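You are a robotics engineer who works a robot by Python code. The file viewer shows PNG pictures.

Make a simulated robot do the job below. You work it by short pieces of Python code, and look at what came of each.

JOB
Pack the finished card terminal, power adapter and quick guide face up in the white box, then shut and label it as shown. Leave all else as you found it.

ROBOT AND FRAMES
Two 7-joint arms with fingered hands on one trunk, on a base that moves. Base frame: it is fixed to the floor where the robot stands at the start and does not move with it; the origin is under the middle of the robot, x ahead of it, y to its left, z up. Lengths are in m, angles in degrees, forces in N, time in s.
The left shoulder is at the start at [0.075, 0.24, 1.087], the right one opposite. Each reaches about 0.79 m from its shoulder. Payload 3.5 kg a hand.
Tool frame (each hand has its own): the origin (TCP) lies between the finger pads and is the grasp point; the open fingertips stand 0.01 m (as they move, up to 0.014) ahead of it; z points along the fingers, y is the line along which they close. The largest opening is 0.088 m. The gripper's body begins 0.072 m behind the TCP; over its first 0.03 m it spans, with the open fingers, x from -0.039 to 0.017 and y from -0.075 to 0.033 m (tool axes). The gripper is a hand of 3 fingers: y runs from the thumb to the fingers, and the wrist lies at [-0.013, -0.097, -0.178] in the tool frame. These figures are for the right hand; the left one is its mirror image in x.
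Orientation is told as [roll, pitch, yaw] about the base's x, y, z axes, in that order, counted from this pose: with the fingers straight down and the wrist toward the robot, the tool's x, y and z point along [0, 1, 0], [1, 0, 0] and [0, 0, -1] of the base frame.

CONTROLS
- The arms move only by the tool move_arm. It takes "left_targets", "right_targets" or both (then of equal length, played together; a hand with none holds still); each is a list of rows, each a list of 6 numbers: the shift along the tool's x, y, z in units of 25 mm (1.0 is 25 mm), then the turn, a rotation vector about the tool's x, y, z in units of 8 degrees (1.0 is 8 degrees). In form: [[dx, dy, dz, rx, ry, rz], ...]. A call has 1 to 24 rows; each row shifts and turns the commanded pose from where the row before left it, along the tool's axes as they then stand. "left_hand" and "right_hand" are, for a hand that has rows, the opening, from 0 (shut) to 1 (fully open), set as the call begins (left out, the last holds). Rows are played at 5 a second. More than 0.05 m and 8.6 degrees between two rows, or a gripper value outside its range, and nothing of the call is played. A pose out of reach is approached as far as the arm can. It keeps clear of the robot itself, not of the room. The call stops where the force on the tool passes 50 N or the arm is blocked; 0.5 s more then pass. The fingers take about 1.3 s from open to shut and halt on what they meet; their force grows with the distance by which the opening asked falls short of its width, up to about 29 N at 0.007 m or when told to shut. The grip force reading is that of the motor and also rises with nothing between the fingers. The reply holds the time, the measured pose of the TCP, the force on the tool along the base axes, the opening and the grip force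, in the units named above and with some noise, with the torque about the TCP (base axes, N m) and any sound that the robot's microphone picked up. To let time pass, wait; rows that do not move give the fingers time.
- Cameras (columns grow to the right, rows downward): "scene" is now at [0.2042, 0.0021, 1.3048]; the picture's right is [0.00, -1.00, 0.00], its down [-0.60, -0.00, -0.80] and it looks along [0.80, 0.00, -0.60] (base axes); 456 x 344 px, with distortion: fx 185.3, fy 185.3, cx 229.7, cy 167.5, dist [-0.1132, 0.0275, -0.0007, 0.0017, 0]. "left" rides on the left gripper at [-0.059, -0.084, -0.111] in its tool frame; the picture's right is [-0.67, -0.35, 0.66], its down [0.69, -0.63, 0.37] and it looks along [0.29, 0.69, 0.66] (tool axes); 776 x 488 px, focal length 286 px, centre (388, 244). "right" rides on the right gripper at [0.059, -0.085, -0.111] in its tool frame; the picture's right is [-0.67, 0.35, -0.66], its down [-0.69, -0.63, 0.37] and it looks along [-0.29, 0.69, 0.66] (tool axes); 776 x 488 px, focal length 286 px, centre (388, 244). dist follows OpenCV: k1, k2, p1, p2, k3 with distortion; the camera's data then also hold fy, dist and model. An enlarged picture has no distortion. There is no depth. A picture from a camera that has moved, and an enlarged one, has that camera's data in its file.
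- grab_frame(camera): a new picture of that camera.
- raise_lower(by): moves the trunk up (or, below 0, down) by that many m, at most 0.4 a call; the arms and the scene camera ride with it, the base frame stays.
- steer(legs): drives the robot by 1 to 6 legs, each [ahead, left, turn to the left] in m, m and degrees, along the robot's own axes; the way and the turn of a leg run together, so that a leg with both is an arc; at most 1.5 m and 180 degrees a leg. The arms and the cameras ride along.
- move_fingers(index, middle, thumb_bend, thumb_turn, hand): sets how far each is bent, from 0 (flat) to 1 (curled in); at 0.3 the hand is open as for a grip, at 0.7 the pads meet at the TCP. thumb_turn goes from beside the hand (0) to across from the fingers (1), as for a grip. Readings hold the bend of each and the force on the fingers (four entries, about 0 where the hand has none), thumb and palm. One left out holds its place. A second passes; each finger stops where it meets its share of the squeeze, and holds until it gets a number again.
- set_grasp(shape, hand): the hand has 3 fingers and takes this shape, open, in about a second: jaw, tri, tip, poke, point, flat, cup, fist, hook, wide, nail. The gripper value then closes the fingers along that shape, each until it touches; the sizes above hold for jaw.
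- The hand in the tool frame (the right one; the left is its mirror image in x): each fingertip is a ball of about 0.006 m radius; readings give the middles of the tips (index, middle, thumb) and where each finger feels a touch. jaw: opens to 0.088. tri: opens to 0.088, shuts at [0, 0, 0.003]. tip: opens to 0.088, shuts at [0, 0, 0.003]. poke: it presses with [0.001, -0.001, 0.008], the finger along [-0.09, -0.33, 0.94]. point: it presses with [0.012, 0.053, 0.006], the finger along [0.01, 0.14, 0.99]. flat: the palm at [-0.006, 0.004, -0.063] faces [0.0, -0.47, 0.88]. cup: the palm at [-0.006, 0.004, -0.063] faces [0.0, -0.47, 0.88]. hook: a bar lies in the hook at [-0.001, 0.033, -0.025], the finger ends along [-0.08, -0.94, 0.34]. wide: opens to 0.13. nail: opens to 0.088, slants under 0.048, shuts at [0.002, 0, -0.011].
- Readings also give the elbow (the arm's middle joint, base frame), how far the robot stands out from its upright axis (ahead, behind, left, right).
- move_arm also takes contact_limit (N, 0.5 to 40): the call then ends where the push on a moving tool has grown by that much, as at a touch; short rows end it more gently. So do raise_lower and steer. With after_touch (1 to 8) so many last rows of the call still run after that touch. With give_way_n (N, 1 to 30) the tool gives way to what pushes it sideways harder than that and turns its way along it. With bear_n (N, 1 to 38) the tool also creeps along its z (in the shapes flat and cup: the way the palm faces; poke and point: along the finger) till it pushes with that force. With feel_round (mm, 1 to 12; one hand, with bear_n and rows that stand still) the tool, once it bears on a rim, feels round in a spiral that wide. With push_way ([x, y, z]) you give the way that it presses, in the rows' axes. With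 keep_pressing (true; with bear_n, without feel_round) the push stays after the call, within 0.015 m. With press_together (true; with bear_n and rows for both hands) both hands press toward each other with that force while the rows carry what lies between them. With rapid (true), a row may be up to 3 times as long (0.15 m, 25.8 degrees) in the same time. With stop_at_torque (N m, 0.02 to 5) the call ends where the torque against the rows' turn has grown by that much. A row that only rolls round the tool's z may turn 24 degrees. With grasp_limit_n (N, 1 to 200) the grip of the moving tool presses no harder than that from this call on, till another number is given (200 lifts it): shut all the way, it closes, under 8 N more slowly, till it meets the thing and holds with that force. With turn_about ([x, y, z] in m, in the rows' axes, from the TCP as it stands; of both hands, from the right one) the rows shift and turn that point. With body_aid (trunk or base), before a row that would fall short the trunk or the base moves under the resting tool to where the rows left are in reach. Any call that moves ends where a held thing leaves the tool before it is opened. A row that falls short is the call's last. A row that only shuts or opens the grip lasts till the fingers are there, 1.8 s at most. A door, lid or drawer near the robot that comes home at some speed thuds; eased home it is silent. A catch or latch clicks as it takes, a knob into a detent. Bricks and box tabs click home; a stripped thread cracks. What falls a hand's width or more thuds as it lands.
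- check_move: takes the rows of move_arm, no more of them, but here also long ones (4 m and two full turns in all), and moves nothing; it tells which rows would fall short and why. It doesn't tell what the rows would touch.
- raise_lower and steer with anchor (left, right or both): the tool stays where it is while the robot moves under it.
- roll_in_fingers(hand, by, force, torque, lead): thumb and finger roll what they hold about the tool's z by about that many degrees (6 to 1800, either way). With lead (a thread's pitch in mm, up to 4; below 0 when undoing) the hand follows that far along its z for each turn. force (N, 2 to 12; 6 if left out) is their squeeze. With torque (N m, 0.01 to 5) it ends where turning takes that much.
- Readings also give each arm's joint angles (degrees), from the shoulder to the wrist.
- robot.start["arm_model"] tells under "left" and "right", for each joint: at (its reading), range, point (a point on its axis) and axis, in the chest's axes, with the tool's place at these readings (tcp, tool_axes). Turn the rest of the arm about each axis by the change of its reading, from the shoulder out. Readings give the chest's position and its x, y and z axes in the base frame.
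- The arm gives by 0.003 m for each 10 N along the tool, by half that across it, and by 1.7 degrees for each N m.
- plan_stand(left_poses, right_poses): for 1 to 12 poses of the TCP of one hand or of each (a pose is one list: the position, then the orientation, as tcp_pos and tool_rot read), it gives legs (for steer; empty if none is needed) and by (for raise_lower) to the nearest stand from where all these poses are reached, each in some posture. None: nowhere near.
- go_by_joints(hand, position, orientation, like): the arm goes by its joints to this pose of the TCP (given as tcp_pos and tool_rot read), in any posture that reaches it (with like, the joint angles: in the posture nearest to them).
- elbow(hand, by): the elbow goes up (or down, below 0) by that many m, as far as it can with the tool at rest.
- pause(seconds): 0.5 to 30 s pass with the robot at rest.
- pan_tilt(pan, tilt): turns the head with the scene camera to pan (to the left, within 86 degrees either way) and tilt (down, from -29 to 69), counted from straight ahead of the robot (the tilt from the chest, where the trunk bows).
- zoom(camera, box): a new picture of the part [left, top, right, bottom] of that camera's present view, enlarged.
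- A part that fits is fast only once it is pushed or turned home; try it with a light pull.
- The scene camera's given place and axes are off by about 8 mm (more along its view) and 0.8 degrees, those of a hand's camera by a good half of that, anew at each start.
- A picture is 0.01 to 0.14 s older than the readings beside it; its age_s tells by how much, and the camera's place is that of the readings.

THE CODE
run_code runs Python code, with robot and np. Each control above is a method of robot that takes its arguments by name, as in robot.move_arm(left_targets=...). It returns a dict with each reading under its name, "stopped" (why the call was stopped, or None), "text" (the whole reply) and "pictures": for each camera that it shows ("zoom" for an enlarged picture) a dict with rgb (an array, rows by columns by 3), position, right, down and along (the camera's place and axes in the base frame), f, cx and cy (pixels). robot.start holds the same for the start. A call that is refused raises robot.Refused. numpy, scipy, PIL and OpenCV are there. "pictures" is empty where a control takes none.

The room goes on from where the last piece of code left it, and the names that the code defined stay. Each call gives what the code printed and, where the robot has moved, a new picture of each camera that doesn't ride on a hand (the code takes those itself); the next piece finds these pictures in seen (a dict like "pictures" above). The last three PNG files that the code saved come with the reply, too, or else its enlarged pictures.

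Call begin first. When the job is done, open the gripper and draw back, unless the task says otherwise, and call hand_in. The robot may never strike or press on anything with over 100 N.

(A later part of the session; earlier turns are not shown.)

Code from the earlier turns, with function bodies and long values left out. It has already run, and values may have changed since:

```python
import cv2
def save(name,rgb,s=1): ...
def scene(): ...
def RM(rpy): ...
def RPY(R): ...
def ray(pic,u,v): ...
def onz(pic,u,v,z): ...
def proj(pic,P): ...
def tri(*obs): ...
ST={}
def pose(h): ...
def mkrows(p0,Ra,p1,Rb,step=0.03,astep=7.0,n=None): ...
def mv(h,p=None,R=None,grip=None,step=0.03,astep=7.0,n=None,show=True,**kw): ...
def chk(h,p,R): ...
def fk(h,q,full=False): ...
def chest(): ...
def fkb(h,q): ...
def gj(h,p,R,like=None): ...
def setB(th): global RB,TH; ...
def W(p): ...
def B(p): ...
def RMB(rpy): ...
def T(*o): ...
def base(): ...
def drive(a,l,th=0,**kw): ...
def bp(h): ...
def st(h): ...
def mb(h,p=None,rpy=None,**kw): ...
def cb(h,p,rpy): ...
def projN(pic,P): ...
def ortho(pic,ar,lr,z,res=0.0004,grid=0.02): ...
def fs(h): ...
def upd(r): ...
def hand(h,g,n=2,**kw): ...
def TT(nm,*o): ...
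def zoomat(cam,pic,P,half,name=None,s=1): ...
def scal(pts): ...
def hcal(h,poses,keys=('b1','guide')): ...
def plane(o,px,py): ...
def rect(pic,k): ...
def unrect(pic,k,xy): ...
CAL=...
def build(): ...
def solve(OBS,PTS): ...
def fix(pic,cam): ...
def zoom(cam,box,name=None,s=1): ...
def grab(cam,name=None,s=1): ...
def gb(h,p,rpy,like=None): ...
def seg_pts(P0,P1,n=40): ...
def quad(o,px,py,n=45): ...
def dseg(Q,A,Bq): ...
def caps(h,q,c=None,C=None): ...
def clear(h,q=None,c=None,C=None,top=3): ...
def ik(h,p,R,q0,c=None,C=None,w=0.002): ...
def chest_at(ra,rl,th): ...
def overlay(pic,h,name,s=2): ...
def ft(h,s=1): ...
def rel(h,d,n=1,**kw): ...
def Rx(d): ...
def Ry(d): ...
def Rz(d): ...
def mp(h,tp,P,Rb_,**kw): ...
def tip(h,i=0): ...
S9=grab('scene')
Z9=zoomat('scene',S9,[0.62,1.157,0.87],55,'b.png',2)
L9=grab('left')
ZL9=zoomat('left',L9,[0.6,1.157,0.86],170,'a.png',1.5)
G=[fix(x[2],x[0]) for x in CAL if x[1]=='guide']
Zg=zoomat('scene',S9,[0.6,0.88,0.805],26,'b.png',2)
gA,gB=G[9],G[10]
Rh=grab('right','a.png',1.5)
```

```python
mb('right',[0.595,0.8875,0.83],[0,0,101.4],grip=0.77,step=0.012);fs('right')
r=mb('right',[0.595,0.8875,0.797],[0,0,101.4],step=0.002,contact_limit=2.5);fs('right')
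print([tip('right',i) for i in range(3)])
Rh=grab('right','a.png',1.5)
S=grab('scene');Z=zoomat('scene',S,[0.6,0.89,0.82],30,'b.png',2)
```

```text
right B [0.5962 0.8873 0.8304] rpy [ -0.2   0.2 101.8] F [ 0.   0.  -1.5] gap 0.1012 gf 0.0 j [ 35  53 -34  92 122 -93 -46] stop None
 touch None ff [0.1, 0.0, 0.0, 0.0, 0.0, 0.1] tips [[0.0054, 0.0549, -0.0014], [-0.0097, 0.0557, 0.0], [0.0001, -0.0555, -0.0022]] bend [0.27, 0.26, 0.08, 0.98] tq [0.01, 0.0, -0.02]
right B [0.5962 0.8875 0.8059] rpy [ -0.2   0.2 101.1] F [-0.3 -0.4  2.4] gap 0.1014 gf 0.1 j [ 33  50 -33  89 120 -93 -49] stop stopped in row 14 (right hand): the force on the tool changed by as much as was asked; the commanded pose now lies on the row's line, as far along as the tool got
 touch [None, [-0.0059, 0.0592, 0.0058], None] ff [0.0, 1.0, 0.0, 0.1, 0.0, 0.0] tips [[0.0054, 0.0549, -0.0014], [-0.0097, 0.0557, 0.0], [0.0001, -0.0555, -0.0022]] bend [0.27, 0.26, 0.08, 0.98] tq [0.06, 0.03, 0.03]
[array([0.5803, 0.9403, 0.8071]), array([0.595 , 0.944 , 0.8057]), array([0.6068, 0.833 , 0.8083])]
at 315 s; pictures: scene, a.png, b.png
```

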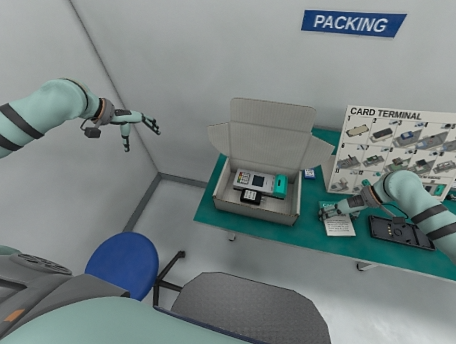

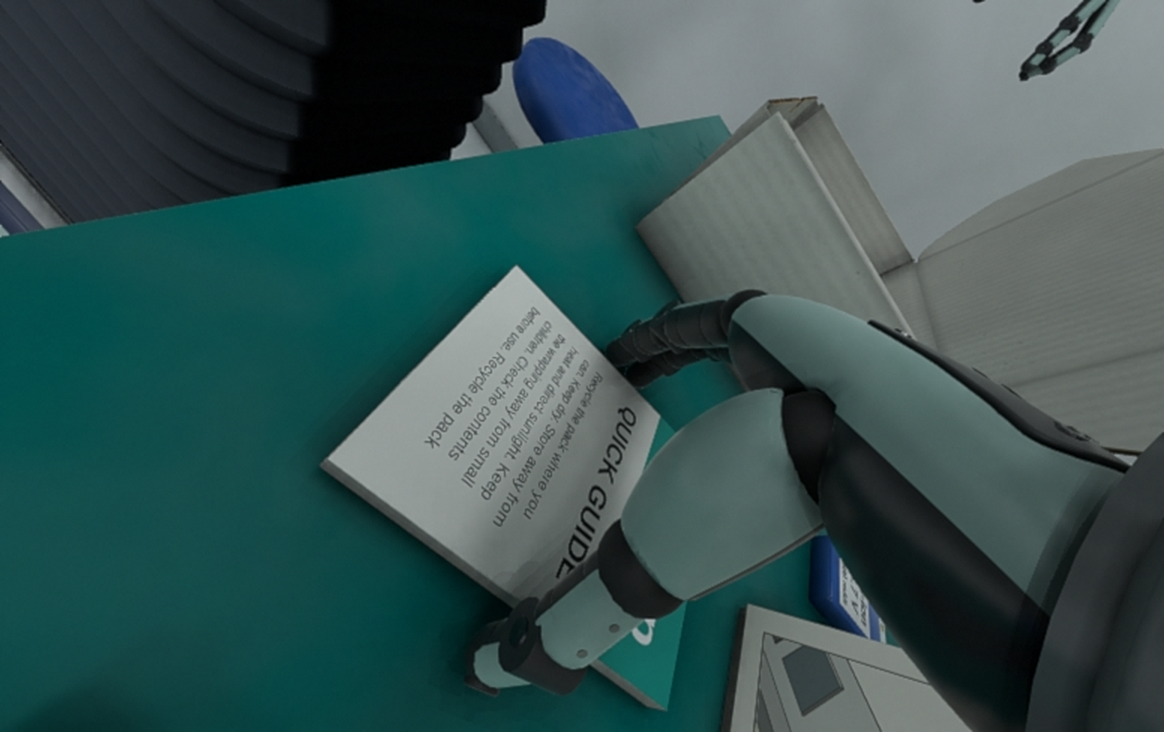

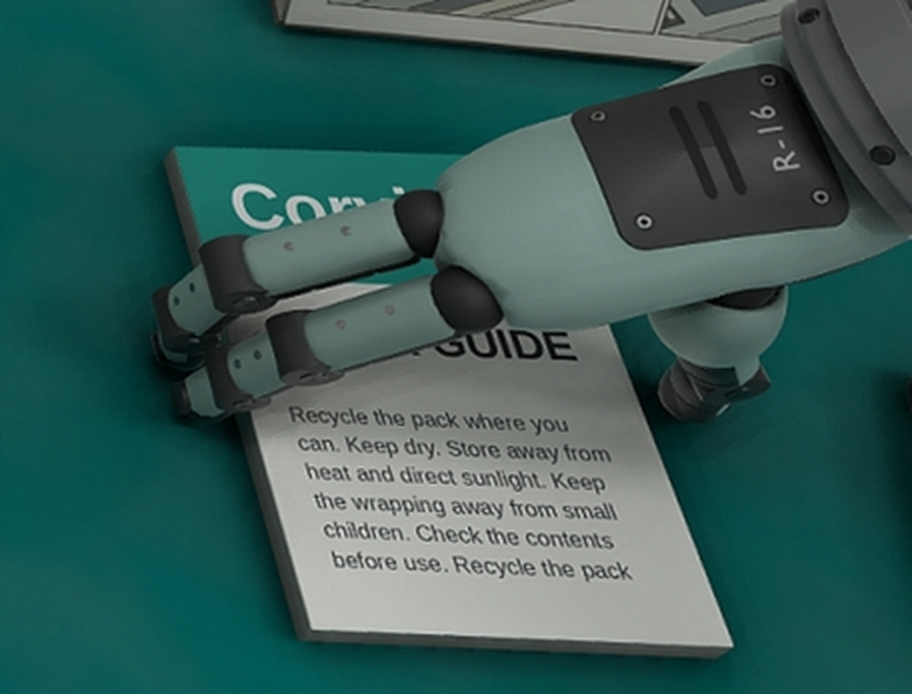

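```python
mb('right',[0.5955,0.8875,0.8072],[0,-1.0,101.4],n=1)
r=hand('right',0.0,n=6,grasp_limit_n=8);print([tip('right',i) for i in range(3)])
mb('right',[0.5955,0.8875,0.82],[0,-1.0,101.4],step=0.003);fs('right')
Rh=grab('right','a.png',1.5)
S=grab('scene');Z=zoomat('scene',S,[0.6,0.89,0.82],30,'b.png',2)
```

```text
right B [0.5953 0.8873 0.8069] rpy [  0.   -1.2 101.6] F [-0.1 -0.2  0.5] gap 0.1013 gf 0.1 j [ 33  50 -32  88 121 -94 -50] stop None
right B [0.5953 0.8873 0.8102] rpy [  0.   -1.2 101.6] F [0.2 0.6 4.1] gap 0.0847 gf 8.3 j [ 33  50 -32  89 122 -94 -50] stop None
 touch [[0.0052, 0.0452, 0.0016], [-0.008, 0.0453, 0.0025], [-0.0001, -0.045, -0.0002]] ff [8.0, 2.4, 0.0, 0.0, 9.3, 0.0] tips [[0.0047, 0.0495, 0.0022], [-0.0083, 0.0491, 0.0032], [0.0006, -0.0501, -0.0006]] bend [0.3, 0.31, 0.0, 0.97] tq [-0.02, 0.04, 0.01]
[array([0.5807, 0.9348, 0.809 ]), array([0.5936, 0.9371, 0.808 ]), array([0.6048, 0.8381, 0.8098])]
right B [0.596  0.8875 0.8185] rpy [  0.   -0.9 101.6] F [ 0.5 -1.4  2.8] gap 0.0781 gf 7.8 j [ 34  51 -32  90 122 -94 -48] stop None
 touch [None, None, [0.0008, -0.0395, 0.01]] ff [0.0, 0.1, 0.1, 0.0, 2.2, 0.0] tips [[0.0051, 0.0385, 0.0062], [-0.0082, 0.0422, 0.0037], [0.0002, -0.0376, 0.0038]] bend [0.39, 0.37, 0.33, 0.98] tq [-0.06, -0.01, 0.02]
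at 321 s; pictures: scene, a.png, b.png
```

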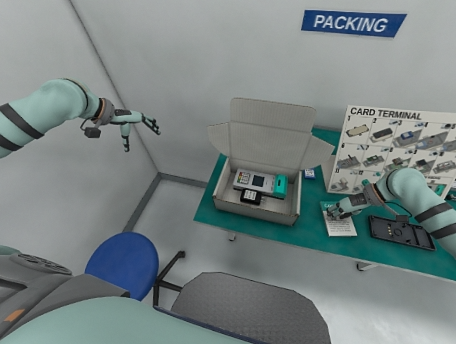

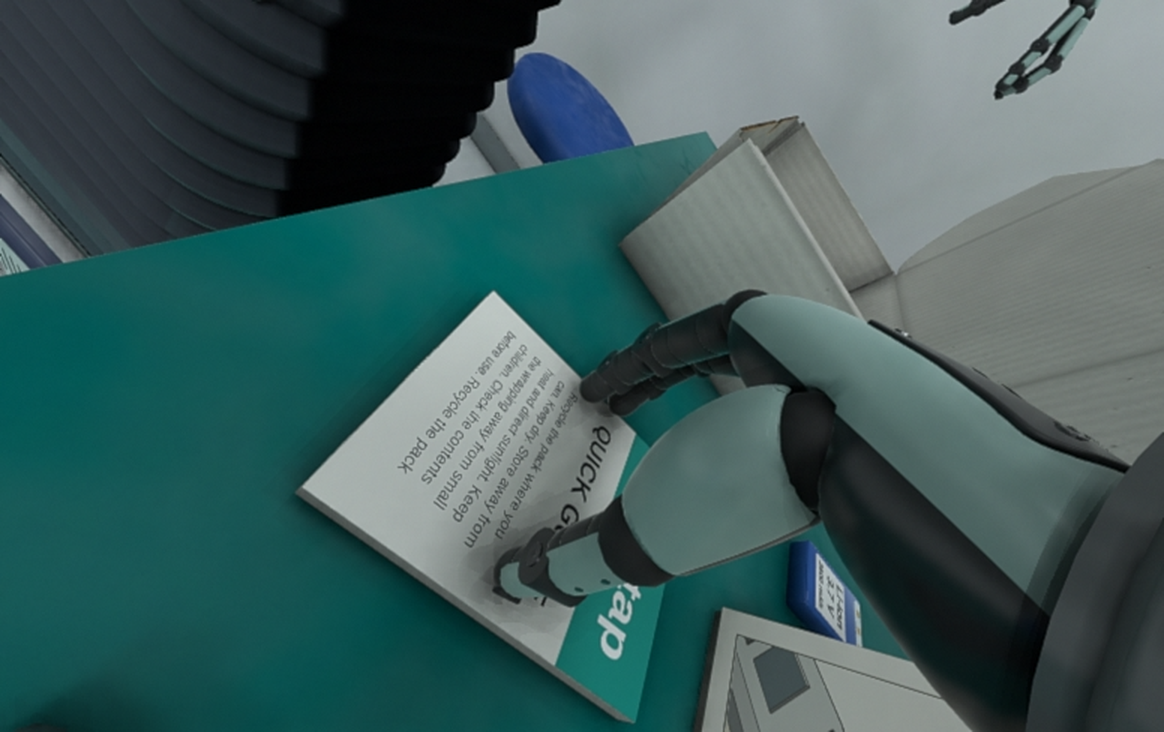

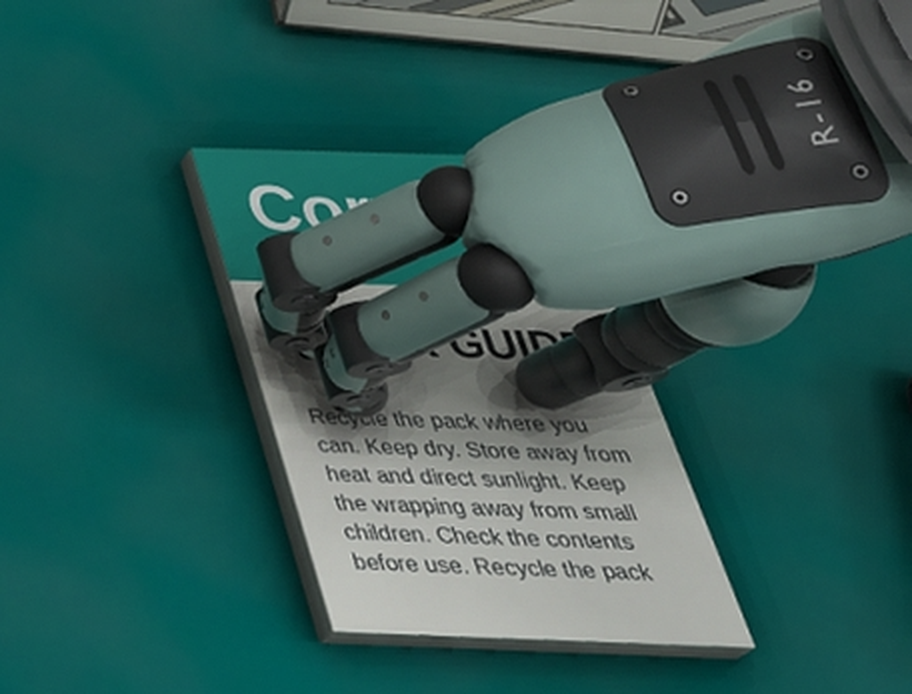

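```python
mb('right',[0.5955,0.8875,0.87],[0,-1.0,101.4],step=0.01)
hand('right',0.76,n=3,grasp_limit_n=200)
Rh=grab('right')
save('c.png',ortho(Rh,(0.51,0.69),(0.82,0.97),0.8085,res=0.0003,grid=0.01))
```

```text
right B [0.5962 0.8876 0.8187] rpy [  0.   -1.  101.6] F [ 0.4  0.8 -0.2] gap 0.0001 gf 7.8 j [ 34  51 -32  90 122 -94 -48] stop stopped in row 1 (right hand): the held thing left the tool; the commanded pose is now the measured one
right B [0.5962 0.8875 0.8186] rpy [  0.   -1.  101.6] F [-0.2  1.  -0.4] gap 0.1001 gf 0.0 j [ 34  51 -32  90 122 -94 -48] stop None
 touch None ff [0.1, 0.0, 0.0, 0.1, 0.0, 0.0] tips [[0.0047, 0.0546, -0.0015], [-0.0093, 0.0548, -0.0007], [0.0005, -0.0551, -0.0016]] bend [0.27, 0.27, 0.1, 0.99] tq [0.01, 0.01, 0.0]
at 324 s; pictures: scene, c.png
```

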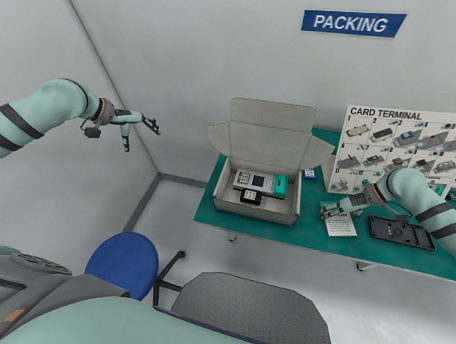

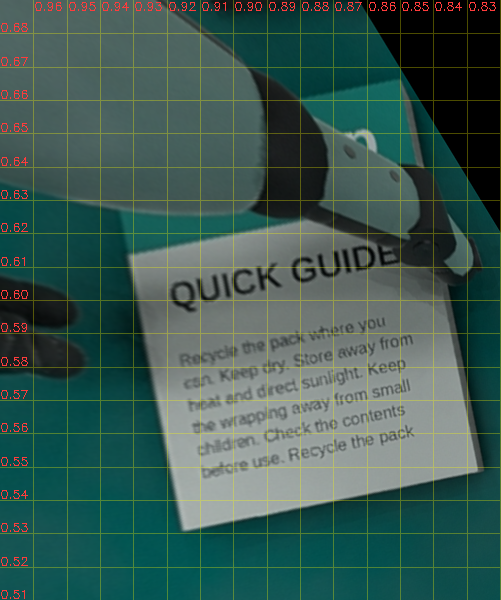

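```python
r=mb('right',[0.598,0.8825,0.818],[0,-0.7,101.6],step=0.003)
r=mb('right',[0.598,0.8825,0.80],[0,-0.7,101.6],step=0.002,contact_limit=3);fs('right');print([tip('right',i) for i in range(3)])
rel('right',[0,0,-0.001]);fs('right')
for g in (0.72,0.69):
    hand('right',g,n=3,grasp_limit_n=8);print([tip('right',i) for i in range(3)])
```

```text
right B [0.5974 0.8826 0.8173] rpy [  0.   -0.4 101.6] F [-0.3  0.3  0.5] gap 0.1001 gf 0.0 j [ 34  51 -32  89 122 -94 -49] stop None
right B [0.5966 0.8833 0.8058] rpy [  0.1  -1.  101.6] F [ 0.2 -0.5  1.1] gap 0.0999 gf 0.0 j [ 33  50 -32  87 122 -94 -51] stop stopped in row 9 (right hand): the force on the tool changed by as much as was asked; the commanded pose now lies on the row's line, as far along as the tool got
 touch [None, [-0.0074, 0.0578, 0.0074], None] ff [0.1, 1.0, 0.0, 0.0, 0.1, 0.0] tips [[0.0047, 0.0546, -0.0015], [-0.0093, 0.0548, -0.0007], [0.0005, -0.0565, -0.0016]] bend [0.27, 0.27, 0.09, 0.99] tq [0.09, -0.02, -0.01]
[array([0.5811, 0.9358, 0.8083]), array([0.5947, 0.9388, 0.8074]), array([0.6075, 0.8279, 0.8064])]
right B [0.5966 0.8832 0.8056] rpy [  0.1  -1.  101.6] F [ 0.5 -1.3  2.5] gap 0.0998 gf 0.0 j [ 33  50 -32  87 122 -94 -51] stop None
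 touch [None, [-0.0082, 0.0589, 0.0066], [0.0, -0.0563, 0.0043]] ff [0.0, 3.0, 0.0, 0.1, 0.4, 0.0] tips [[0.0047, 0.0546, -0.0015], [-0.0092, 0.0563, 0.0003], [0.0005, -0.0565, -0.0016]] bend [0.27, 0.26, 0.09, 0.98] tq [0.14, 0.07, 0.03]
right B [0.5984 0.8836 0.8064] rpy [  0.   -1.2 101.6] F [-0.3 -0.5  7. ] gap 0.0926 gf 3.3 j [ 33  50 -32  87 122 -94 -51] stop None
 touch [[0.0048, 0.0437, 0.0007], [-0.0071, 0.0554, 0.008], [-0.0007, -0.0464, -0.0003]] ff [3.6, 4.0, 0.1, 0.1, 6.0, 0.0] tips [[0.0057, 0.0479, 0.0025], [-0.0084, 0.0518, 0.0019], [0.0001, -0.0514, 0.0014]] bend [0.32, 0.28, 0.37, 0.97] tq [0.14, 0.01, -0.02]
[array([0.5832, 0.9294, 0.8049]), array([0.5962, 0.9361, 0.8056]), array([0.6086, 0.8333, 0.8039])]
right B [0.5969 0.8844 0.8082] rpy [  0.   -1.2 101.6] F [-0.3  1.3  9. ] gap 0.0876 gf 0.5 j [ 34  50 -32  87 122 -94 -51] stop None
 touch [[0.0055, 0.0423, 0.0014], [-0.0077, 0.052, 0.0089], [0.0007, -0.0468, -0.0005]] ff [5.3, 3.2, 0.0, 0.0, 4.4, 0.0] tips [[0.0049, 0.0477, 0.0028], [-0.0084, 0.05, 0.0022], [-0.0004, -0.0536, -0.0001]] bend [0.31, 0.3, 0.24, 0.97] tq [0.14, 0.08, 0.01]
[array([0.5825, 0.9302, 0.8064]), array([0.595 , 0.9351, 0.807 ]), array([0.608 , 0.832 , 0.8072])]
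at 330 s; pictures: scene
```

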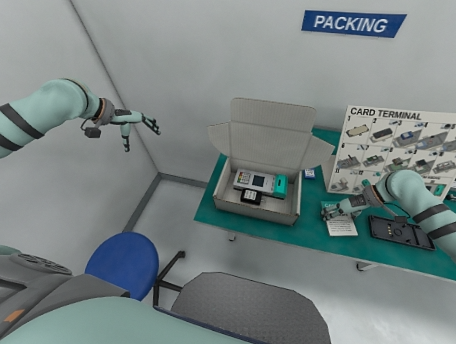

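```python
hand('right',0.62,n=3,grasp_limit_n=8);print([tip('right',i) for i in range(3)])
rel('right',[0,0,0.005],n=4);fs('right');print([tip('right',i) for i in range(3)])
rel('right',[0,0,0.008],n=4);fs('right');print([tip('right',i) for i in range(3)])
Rh=grab('right','a.png',1.5)
S=grab('scene');Z=zoomat('scene',S,[0.6,0.89,0.82],30,'b.png',2)
```

```text
right B [0.5969 0.8835 0.8077] rpy [  0.   -1.2 101.6] F [ 0.2 -0.3  9. ] gap 0.0867 gf 5.3 j [ 34  50 -32  87 122 -94 -51] stop None
 touch [[0.0059, 0.0441, 0.0005], [-0.0084, 0.053, 0.0086], [-0.0001, -0.0465, -0.0013]] ff [4.8, 4.2, 0.0, 0.0, 6.9, 0.0] tips [[0.0049, 0.0477, 0.0028], [-0.0084, 0.05, 0.0022], [-0.0009, -0.0522, 0.0007]] bend [0.31, 0.3, 0.24, 0.97] tq [0.11, 0.0, 0.01]
[array([0.5825, 0.9292, 0.8059]), array([0.5951, 0.9342, 0.8065]), array([0.6083, 0.8325, 0.8059])]
right B [0.5978 0.8823 0.8083] rpy [  0.1  -0.9 101.6] F [-0.3 -0.2  0. ] gap 0.0849 gf 8.1 j [ 34  50 -32  88 122 -94 -50] stop None
 touch [[0.0046, 0.0439, 0.001], [-0.0097, 0.0437, 0.0028], [-0.0005, -0.0458, 0.0014]] ff [6.0, 1.3, 0.1, 0.0, 7.3, 0.1] tips [[0.0049, 0.0477, 0.0028], [-0.01, 0.0496, 0.0024], [-0.0001, -0.0511, 0.0011]] bend [0.32, 0.31, 0.3, 0.97] tq [0.0, -0.03, -0.01]
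[array([0.5834, 0.9281, 0.8063]), array([0.5976, 0.933 , 0.8067]), array([0.6082, 0.8323, 0.8064])]
right B [0.5981 0.8825 0.8182] rpy [  0.1  -0.9 101.6] F [0.7 0.5 0.1] gap 0.084 gf 8.0 j [ 34  51 -32  89 123 -94 -49] stop None
 touch [[0.005, 0.0443, 0.0021], [-0.0084, 0.0437, 0.0028], [0.0, -0.0458, 0.0014]] ff [7.2, 1.7, 0.0, 0.0, 8.6, 0.0] tips [[0.0049, 0.0477, 0.0028], [-0.009, 0.049, 0.0034], [-0.0005, -0.05, 0.0005]] bend [0.31, 0.31, 0.32, 0.97] tq [-0.01, 0.05, 0.0]
[array([0.5837, 0.9283, 0.8162]), array([0.597 , 0.9323, 0.8156]), array([0.6086, 0.8336, 0.8169])]
at 334 s; pictures: scene, a.png, b.png
```

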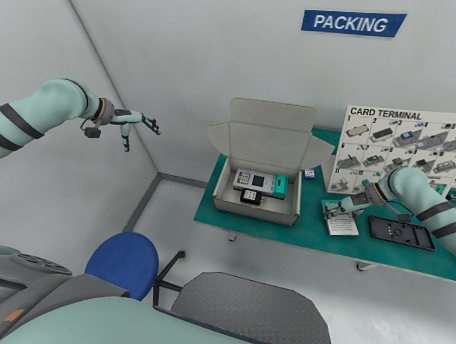

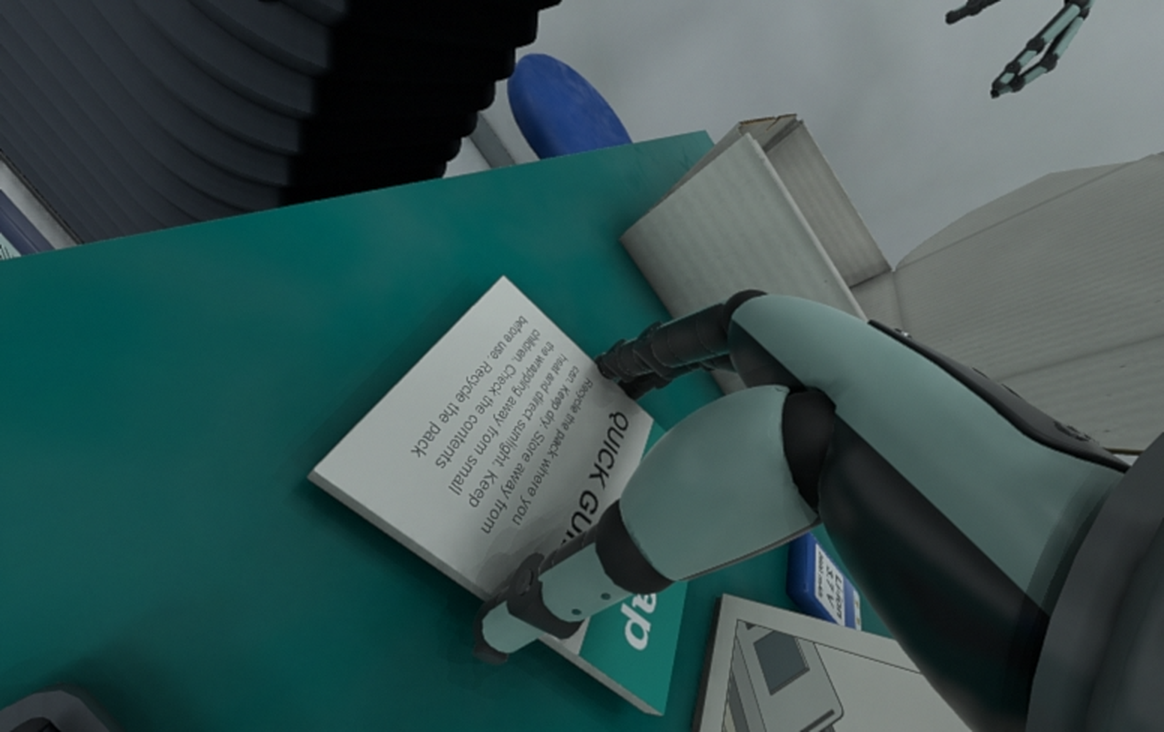

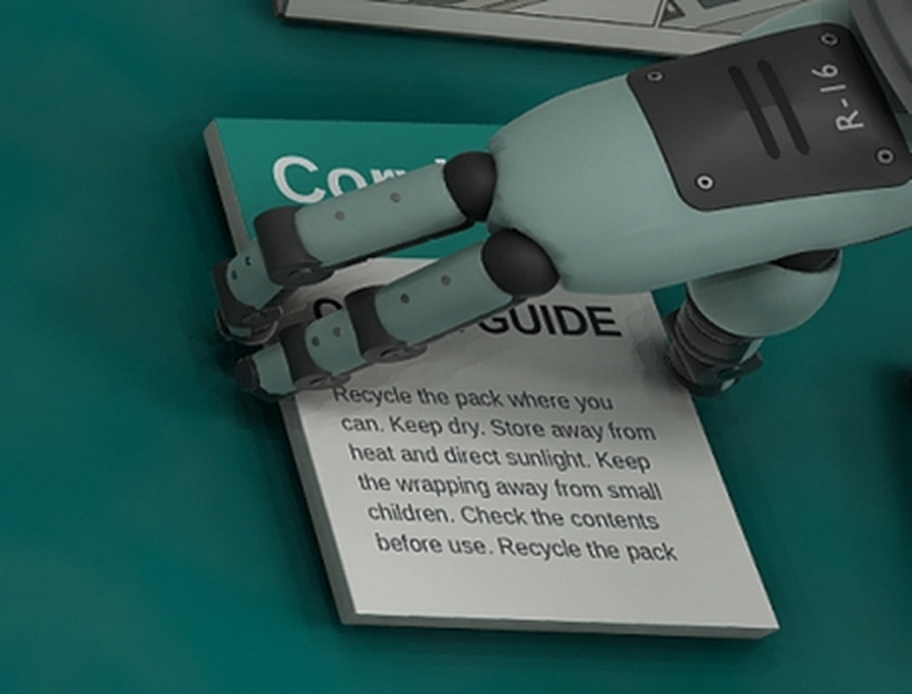

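```python
upd(robot.pause(seconds=2));fs('right');Rh2=grab('right')
m0=cv2.cvtColor(Rh['rgb'][230:360,240:360],cv2.COLOR_RGB2GRAY).astype('f4');m1=cv2.cvtColor(Rh2['rgb'][230:360,240:360],cv2.COLOR_RGB2GRAY).astype('f4')
sh=cv2.phaseCorrelate(m0,m1);print(sh)
if np.hypot(*sh[0])<1.0 and ST['right_gripper_force']>5:
    r=mb('right',[0.602,0.90,0.905],[0,-0.9,92],step=0.008,astep=2);fs('right')
    if not r['stopped']: r=mb('right',[0.615,1.18,0.905],[0,-0.9,89.5],step=0.012);fs('right')
    if not r['stopped']: r=mb('right',[0.639,1.18,0.875],[0,-0.9,89.5],step=0.006);fs('right')
Rh=grab('right','a.png',1.5)
S=grab('scene');Z=zoomat('scene',S,[0.63,1.157,0.88],55,'b.png',2)
```

```text
touch [[0.0054, 0.044, 0.0016], [-0.0088, 0.0443, 0.0035], [0.0, -0.0462, 0.0013]] ff [7.3, 1.7, 0.0, 0.1, 8.6, 0.1] tips [[0.0049, 0.0477, 0.0028], [-0.009, 0.049, 0.0034], [-0.0005, -0.05, 0.0005]] bend [0.32, 0.31, 0.32, 0.97] tq [0.02, -0.02, 0.03]
((-0.7479631085127565, 1.3220939082820564), 0.9261942477285127)
at 336 s; pictures: scene, a.png, b.png
```

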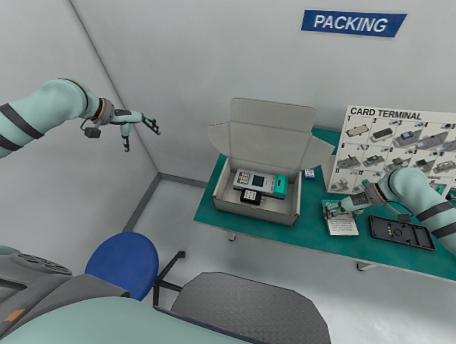

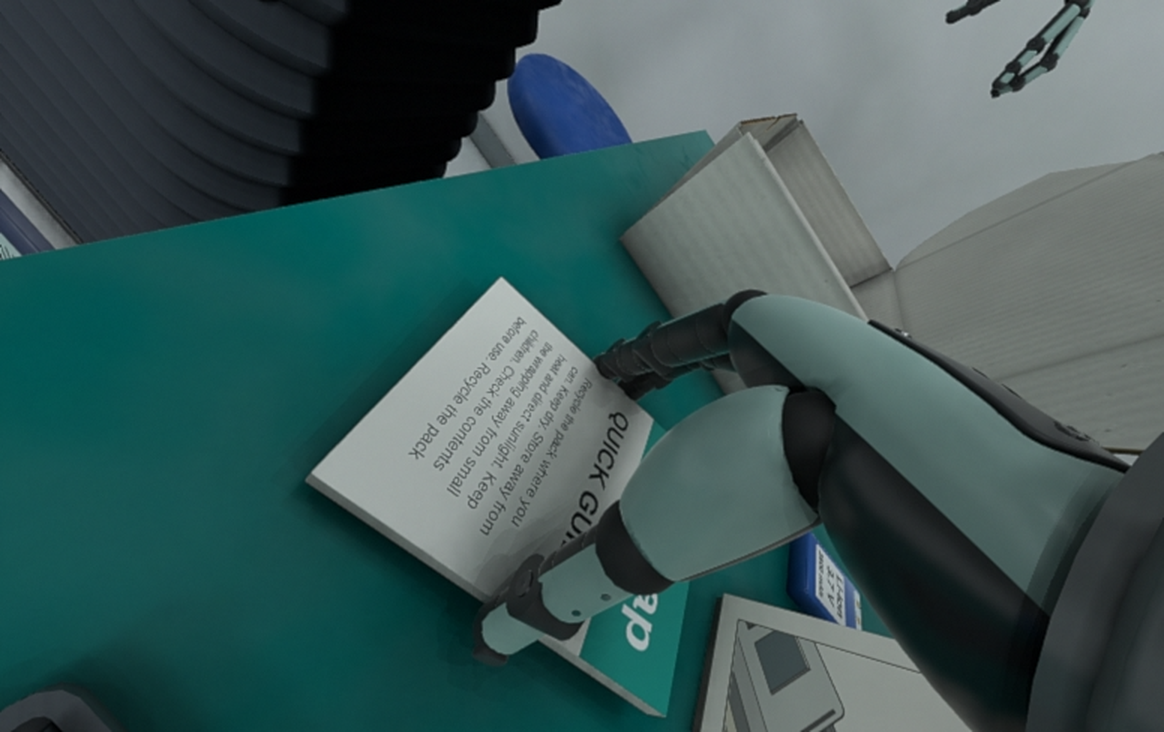

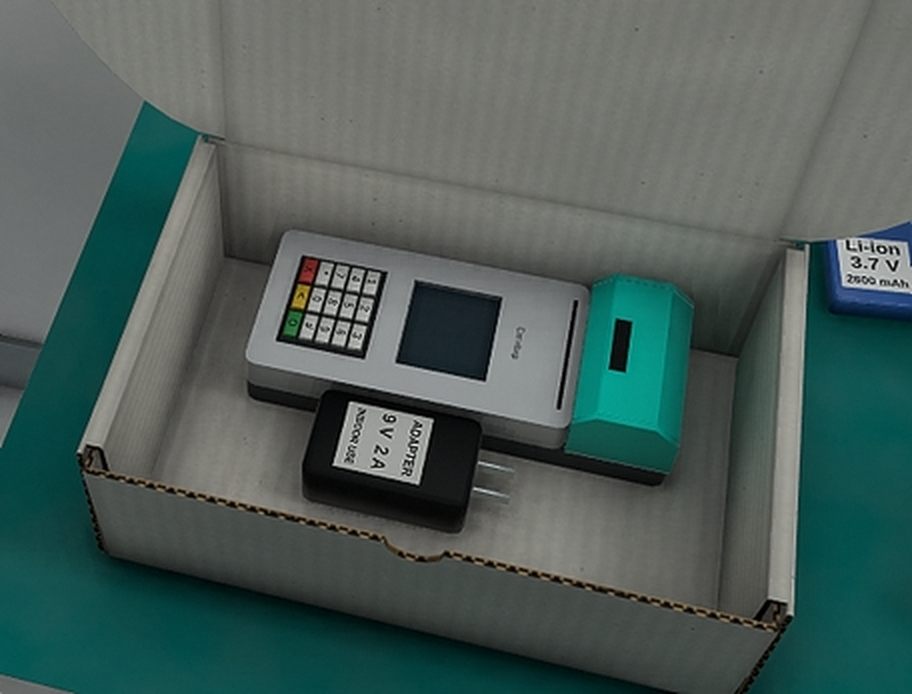

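```python
def gpatch():
    p=grab('right');g=cv2.cvtColor(p['rgb'],cv2.COLOR_RGB2GRAY).astype('f4');return g[230:360,240:360],g[370:470,380:470]
g0=gpatch()
for i in range(3):
    upd(robot.pause(seconds=2));g1=gpatch();print([np.round(cv2.phaseCorrelate(x.copy(),y.copy())[0],2) for x,y in zip(g0,g1)]);fs('right')
```

```text
[array([0. , 0.5]), array([ 0.03, -0.05])]
 touch [[0.0047, 0.0445, 0.0017], [-0.0098, 0.044, 0.0035], [0.0002, -0.0462, 0.0013]] ff [7.3, 1.7, 0.0, 0.0, 8.7, 0.0] tips [[0.0049, 0.0477, 0.0028], [-0.009, 0.049, 0.0034], [-0.0005, -0.05, 0.0005]] bend [0.32, 0.31, 0.32, 0.97] tq [-0.01, -0.03, 0.01]
[array([0.06, 0.97]), array([0.9 , 0.87])]
 touch [[0.0049, 0.0446, 0.0035], [-0.0091, 0.0442, 0.0026], [0.0003, -0.0464, 0.0017]] ff [7.5, 1.4, 0.0, 0.0, 8.6, 0.1] tips [[0.0049, 0.0477, 0.0028], [-0.009, 0.049, 0.0034], [-0.0005, -0.05, 0.0005]] bend [0.31, 0.31, 0.32, 0.97] tq [0.01, 0.02, -0.03]
[array([-0.2 ,  1.25]), array([ 0.47, -0.1 ])]
 touch [[0.005, 0.044, 0.0025], [-0.0086, 0.044, 0.0027], [0.0, -0.0461, 0.0025]] ff [7.5, 1.5, 0.0, 0.0, 8.6, 0.0] tips [[0.0049, 0.0477, 0.0028], [-0.009, 0.049, 0.0034], [-0.0005, -0.05, 0.0005]] bend [0.32, 0.31, 0.24, 0.97] tq [0.0, 0.0, -0.01]
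at 342 s; pictures: scene
```

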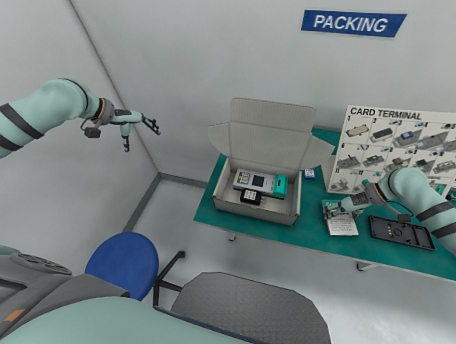

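```python
def path(h,wps,**kw):
    p0,Ra_=pose(h);rows=[]
    for p,e,n in wps:
        p1=W(p);R1=RMB(e) if np.ndim(e)==1 else RB@e;rows+=mkrows(p0,Ra_,p1,R1,n=n);p0,Ra_=p1,R1
    r=upd(robot.move_arm(**{h+'_targets':rows},**kw));st(h);return r
mb('right',[0.598,0.8825,0.8095],[0,-0.9,101.6],step=0.003)
hand('right',0.76,n=3)
r=mb('right',[0.5995,0.8825,0.809],[0,-0.9,101.6],n=1)
r=mb('right',[0.5995,0.8825,0.80],[0,-0.9,101.6],step=0.002,contact_limit=3)
rel('right',[0,0,-0.001])
for g in (0.72,0.69,0.62): hand('right',g,n=2,grasp_limit_n=8)
r=rel('right',[0,0,0.012],n=4);fs('right')
tc=ST.get('right_touch')
if not r['stopped'] and tc and tc[0] and tc[2] and ST['right_gripper_force']>5:
    r=path('right',[([0.602,0.89,0.85],[0,-0.9,98],2),([0.604,0.91,0.903],[0,-0.9,93],3),([0.61,0.95,0.908],[0,-0.9,90],2),([0.622,1.15,0.906],[0,-0.9,89.5],7),([0.634,1.178,0.895],[0,-0.9,89.5],3),([0.638,1.18,0.853],[0,-0.9,89.5],4)]);fs('right')
Rh=grab('right','a.png',1.5)
S=grab('scene');Z=zoomat('scene',S,[0.63,1.157,0.88],55,'b.png',2)
```

```text
right B [0.5974 0.883  0.8101] rpy [  0.1  -0.9 101.6] F [ 0.2 -0.8  2.9] gap 0.0838 gf 7.8 j [ 34  50 -32  88 122 -94 -50] stop None
right B [0.5975 0.8837 0.8093] rpy [  0.1  -0.9 101.6] F [1.  0.2 1.4] gap 0.098 gf 0.0 j [ 34  50 -32  88 122 -94 -50] stop None
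 touch None ff [0.1, 0.0, 0.1, 0.1, 0.1, 0.0] tips [[0.0051, 0.0538, -0.0006], [-0.0087, 0.0556, -0.0009], [0.0002, -0.0558, -0.0028]] bend [0.27, 0.27, 0.12, 0.98] tq [0.01, 0.01, 0.0]
right B [0.6002 0.8816 0.8094] rpy [ -0.3  -1.1 101.6] F [ 0.2  0.8 -0.7] gap 0.098 gf 0.0 j [ 34  50 -32  87 122 -94 -51] stop None
right B [0.6001 0.8824 0.8057] rpy [ -0.3  -1.1 101.6] F [-0.7  0.2  1.7] gap 0.0982 gf 0.1 j [ 34  50 -32  87 122 -94 -51] stop stopped in row 3 (right hand): the force on the tool changed by as much as was asked; the commanded pose now lies on the row's line, as far along as the tool got
right B [0.5979 0.8821 0.806 ] rpy [ -0.4  -1.2 101.5] F [ 1.  -1.1  4.4] gap 0.0984 gf 0.0 j [ 33  50 -32  87 122 -94 -51] stop None
right B [0.6001 0.882  0.8057] rpy [ -0.1  -0.9 101.5] F [-0.2 -0.3  8.6] gap 0.0939 gf 4.1 j [ 34  50 -32  87 122 -94 -51] stop None
 touch [[0.0054, 0.0454, -0.0009], [-0.0084, 0.0565, 0.0084], [0.0006, -0.0499, 0.0032]] ff [3.0, 4.1, 0.0, 0.0, 7.1, 0.0] tips [[0.0046, 0.0488, 0.002], [-0.009, 0.054, 0.002], [-0.0001, -0.0505, 0.0022]] bend [0.32, 0.27, 0.38, 0.97] tq [0.03, -0.01, 0.04]
right B [0.5997 0.8835 0.8072] rpy [ -0.1  -1.3 101.6] F [-1.   2.   9.6] gap 0.0862 gf 2.2 j [ 34  50 -32  87 122 -94 -51] stop None
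 touch [[0.0046, 0.0429, 0.0018], [-0.007, 0.0523, 0.0094], [0.0002, -0.0464, -0.0011]] ff [6.1, 3.8, 0.0, 0.0, 5.5, 0.0] tips [[0.0051, 0.0479, 0.0025], [-0.0086, 0.0497, 0.0027], [-0.0004, -0.0522, -0.0001]] bend [0.31, 0.3, 0.24, 0.97] tq [0.2, 0.1, -0.01]
right B [0.6    0.8829 0.8071] rpy [ -0.2  -1.  101.6] F [-0.8  0.2  9. ] gap 0.0875 gf 6.5 j [ 34  50 -32  87 122 -94 -51] stop None
 touch [[0.0049, 0.044, 0.0011], [-0.0086, 0.0516, 0.0087], [-0.0007, -0.046, -0.0005]] ff [7.2, 3.5, 0.0, 0.0, 7.5, 0.0] tips [[0.0057, 0.049, 0.0022], [-0.0086, 0.0497, 0.0027], [-0.0006, -0.0518, 0.0014]] bend [0.31, 0.3, 0.26, 0.97] tq [0.16, 0.09, 0.04]
right B [0.599  0.8816 0.8145] rpy [ -0.1  -0.6 101.7] F [-0.4  0.  -0.3] gap 0.0865 gf 8.0 j [ 34  51 -32  89 122 -94 -49] stop None
 touch [[0.0052, 0.0423, 0.0038], [-0.009, 0.0427, 0.0028], [-0.0005, -0.0476, -0.001]] ff [7.8, 1.0, 0.1, 0.1, 9.0, 0.0] tips [[0.0046, 0.0454, 0.0035], [-0.0089, 0.0479, 0.0027], [0.0003, -0.0523, 0.0003]] bend [0.32, 0.32, 0.34, 0.97] tq [0.02, 0.01, 0.0]
right B [0.6382 1.1804 0.8554] rpy [-0.1 -0.9 89.3] F [ 0.3 -0.1 -0.4] gap 0.0831 gf 8.5 j [ 58  19 -50  79  94 -77 -14] stop None
 touch [[0.0048, 0.0443, 0.0031], [-0.0092, 0.0443, 0.0027], [-0.0002, -0.046, 0.0022]] ff [6.3, 2.3, 0.1, 0.0, 8.1, 0.1] tips [[0.0053, 0.0475, 0.004], [-0.0087, 0.0492, 0.0026], [0.0001, -0.0495, 0.001]] bend [0.32, 0.31, 0.24, 0.98] tq [-0.04, 0.01, 0.0]
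at 356 s; pictures: scene, a.png, b.png
```

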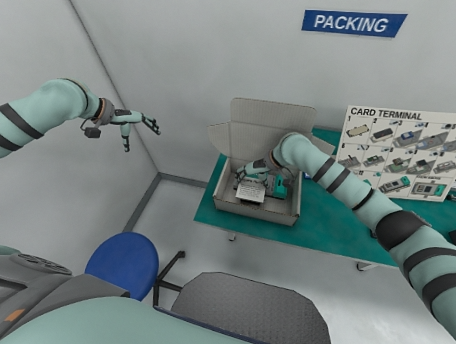

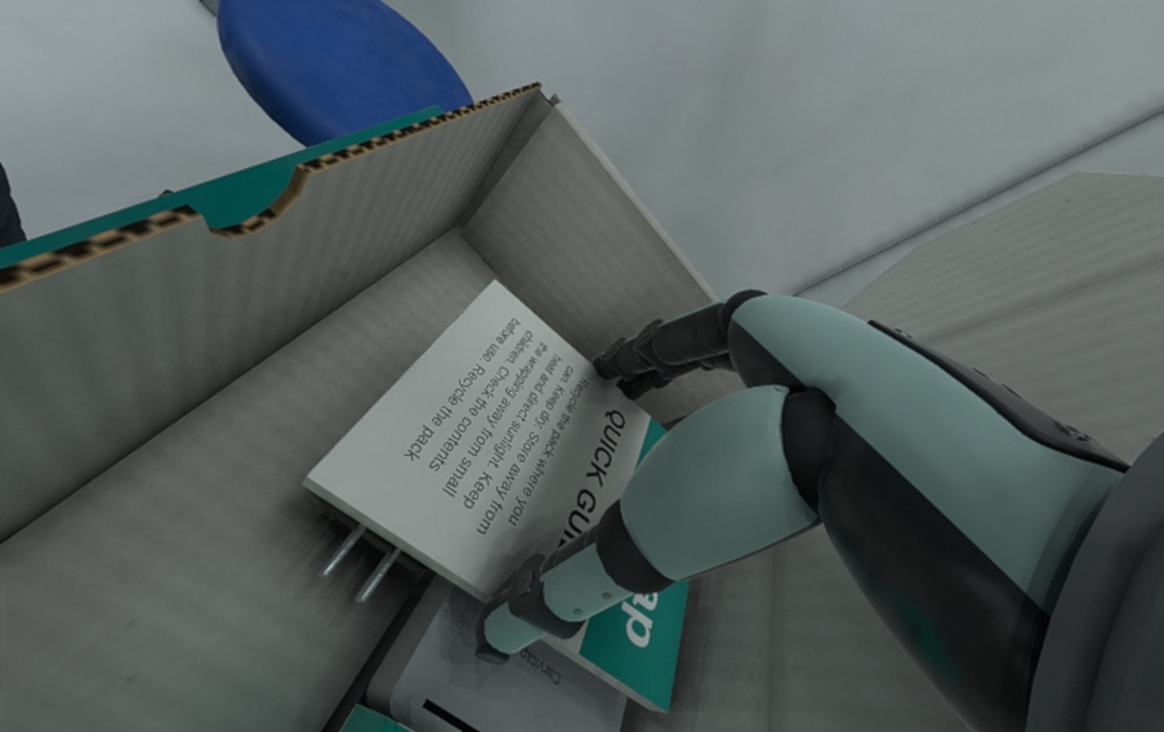

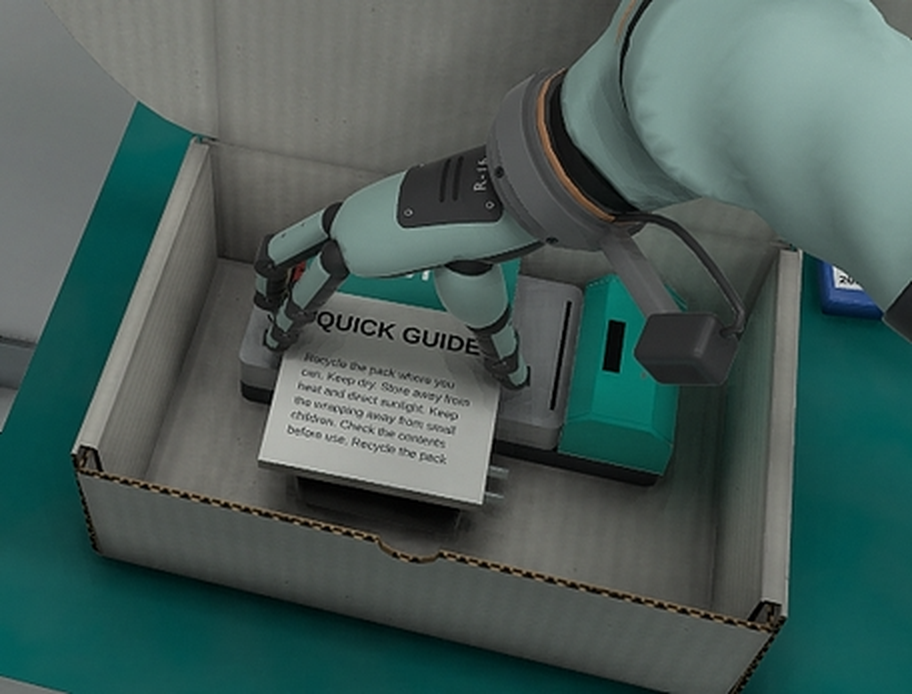

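```python
r=mb('right',[0.642,1.18,0.841],[0,-0.9,89.3],step=0.002,contact_limit=2);fs('right')
hand('right',0.78,n=3,grasp_limit_n=200)
mb('right',[0.63,1.18,0.91],[0,0,89.3],step=0.01)
Rh=grab('right','a.png',1.5)
mb('right',[0.56,0.93,1.0],[0,0,70],step=0.025)
upd(robot.set_grasp(shape='jaw',hand='right'))
S=grab('scene');Z=zoomat('scene',S,[0.63,1.157,0.88],55,'b.png',2)
save('c.png',np.hstack([ortho(Z,(0.52,0.73),(1.0,1.31),0.844,res=0.0005),ortho(Z,(0.52,0.73),(1.0,1.31),0.882,res=0.0005)]))
```

```text
right B [0.6417 1.1801 0.8468] rpy [-0.1 -1.  89.3] F [-1.2  0.7  1.7] gap 0.0808 gf 7.8 j [ 58  19 -50  77  94 -76 -16] stop stopped in row 8 (right hand): the force on the tool changed by as much as was asked; the commanded pose now lies on the row's line, as far along as the tool got
 touch [[0.005, 0.0436, 0.0038], [-0.0088, 0.0443, 0.0031], [-0.0001, -0.0465, 0.0011]] ff [7.6, 2.0, 0.1, 0.0, 9.0, 0.0] tips [[0.0053, 0.0475, 0.004], [-0.0087, 0.0492, 0.0026], [0.0001, -0.0495, 0.001]] bend [0.31, 0.31, 0.33, 0.97] tq [0.02, 0.0, 0.02]
right B [0.6419 1.1799 0.8463] rpy [-0.1 -0.9 89.3] F [-0.3 -0.  -1. ] gap 0.0965 gf 0.0 j [ 58  19 -50  77  94 -76 -16] stop None
 touch None ff [0.0, 0.1, 0.0, 0.0, 0.0, 0.0] tips [[0.0043, 0.0524, 0.001], [-0.0093, 0.057, -0.0007], [-0.0001, -0.0571, -0.0014]] bend [0.26, 0.26, 0.09, 0.98] tq [0.0, 0.03, 0.02]
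right B [0.6313 1.1801 0.91  ] rpy [ 0.1 -0.2 89.3] F [-1.1  0.8 -0.3] gap 0.0965 gf 0.0 j [ 63  23 -50  86  98 -82  -4] stop None
right B [0.5583 0.9286 1.0002] rpy [-0.  -0.1 70.1] F [-0.2 -0.2  0.5] gap 0.0965 gf 0.1 j [ 42  72 -27 126 116 -78   7] stop None
at 370 s; pictures: scene, a.png, b.png, c.png
```

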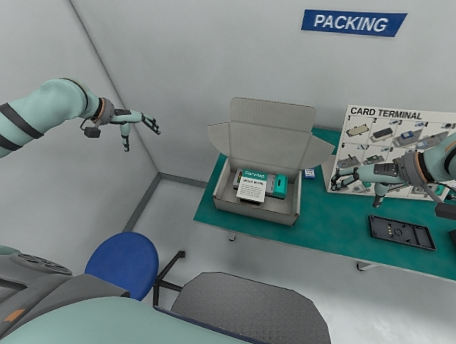

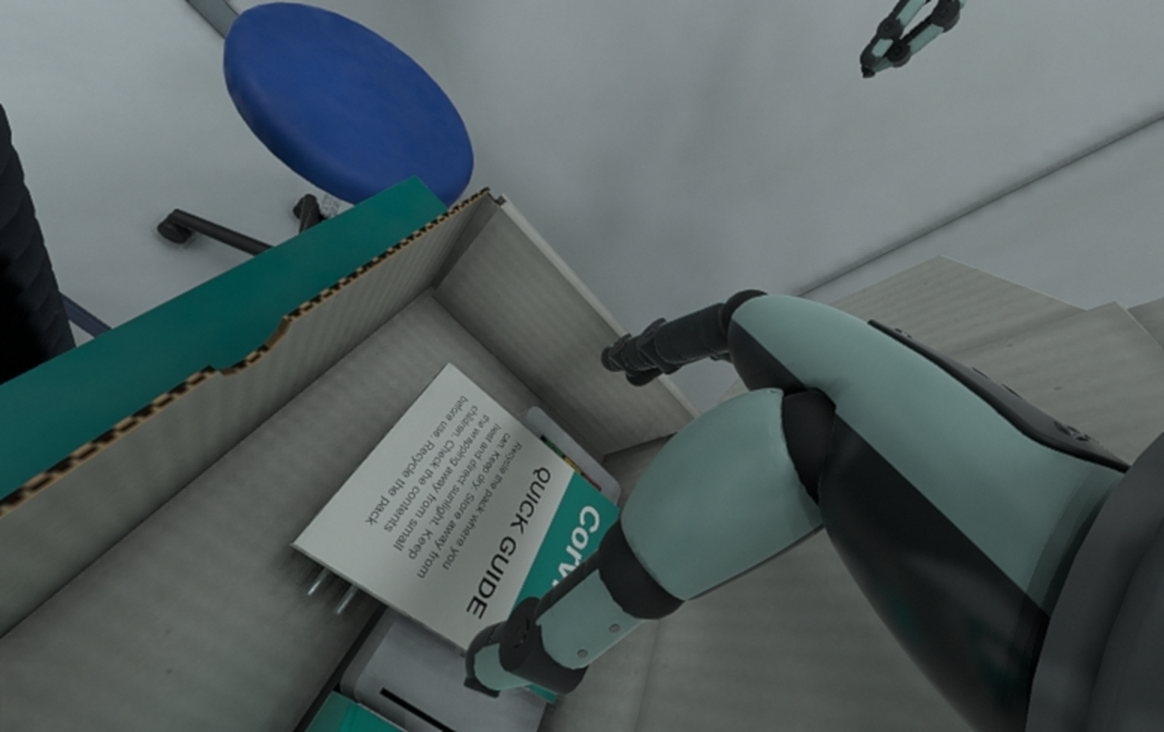

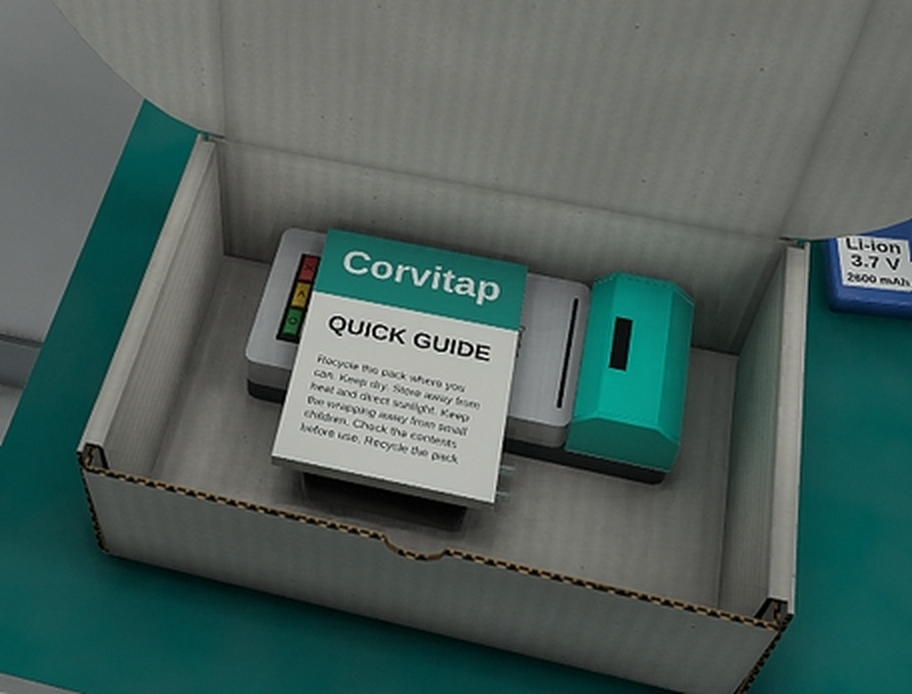

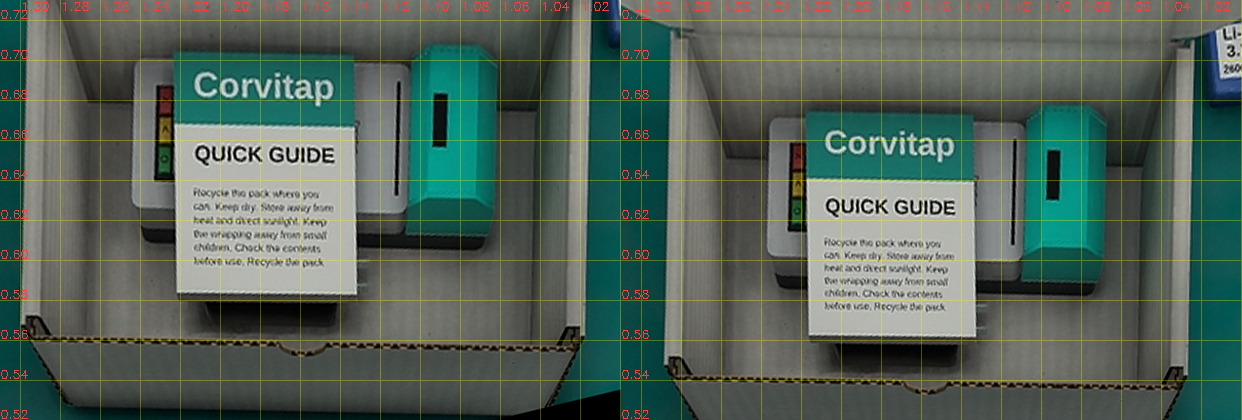

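```python
mb('right',[0.52,0.90,1.05],[0,-30,50],step=0.025)
mb('left',[0.52,1.40,1.05],[0,-30,-50],step=0.025)
upd(robot.pan_tilt(pan=3,tilt=35))
S=grab('scene');Zs=zoomat('scene',S,[0.7,1.157,0.99],80,'a.png',2.5)
Rh=grab('right','b.png',1.5);Lh=grab('left','c.png',1.5)
```

```text
right B [0.5203 0.901  1.0503] rpy [ -0.2 -30.1  50.1] F [-0.7 -1.   0. ] gap 0.0818 gf 0.1 j [ -8  69  17 142 102 -48   1] stop None
left B [0.5222 1.3993 1.0505] rpy [  0.1 -30.3 -49.9] F [0.1 0.3 0.3] gap 0.0835 gf 0.0 j [-13  62  28 134 120 -60 -12] stop None
at 381 s; pictures: scene, a.png, b.png, c.png
```

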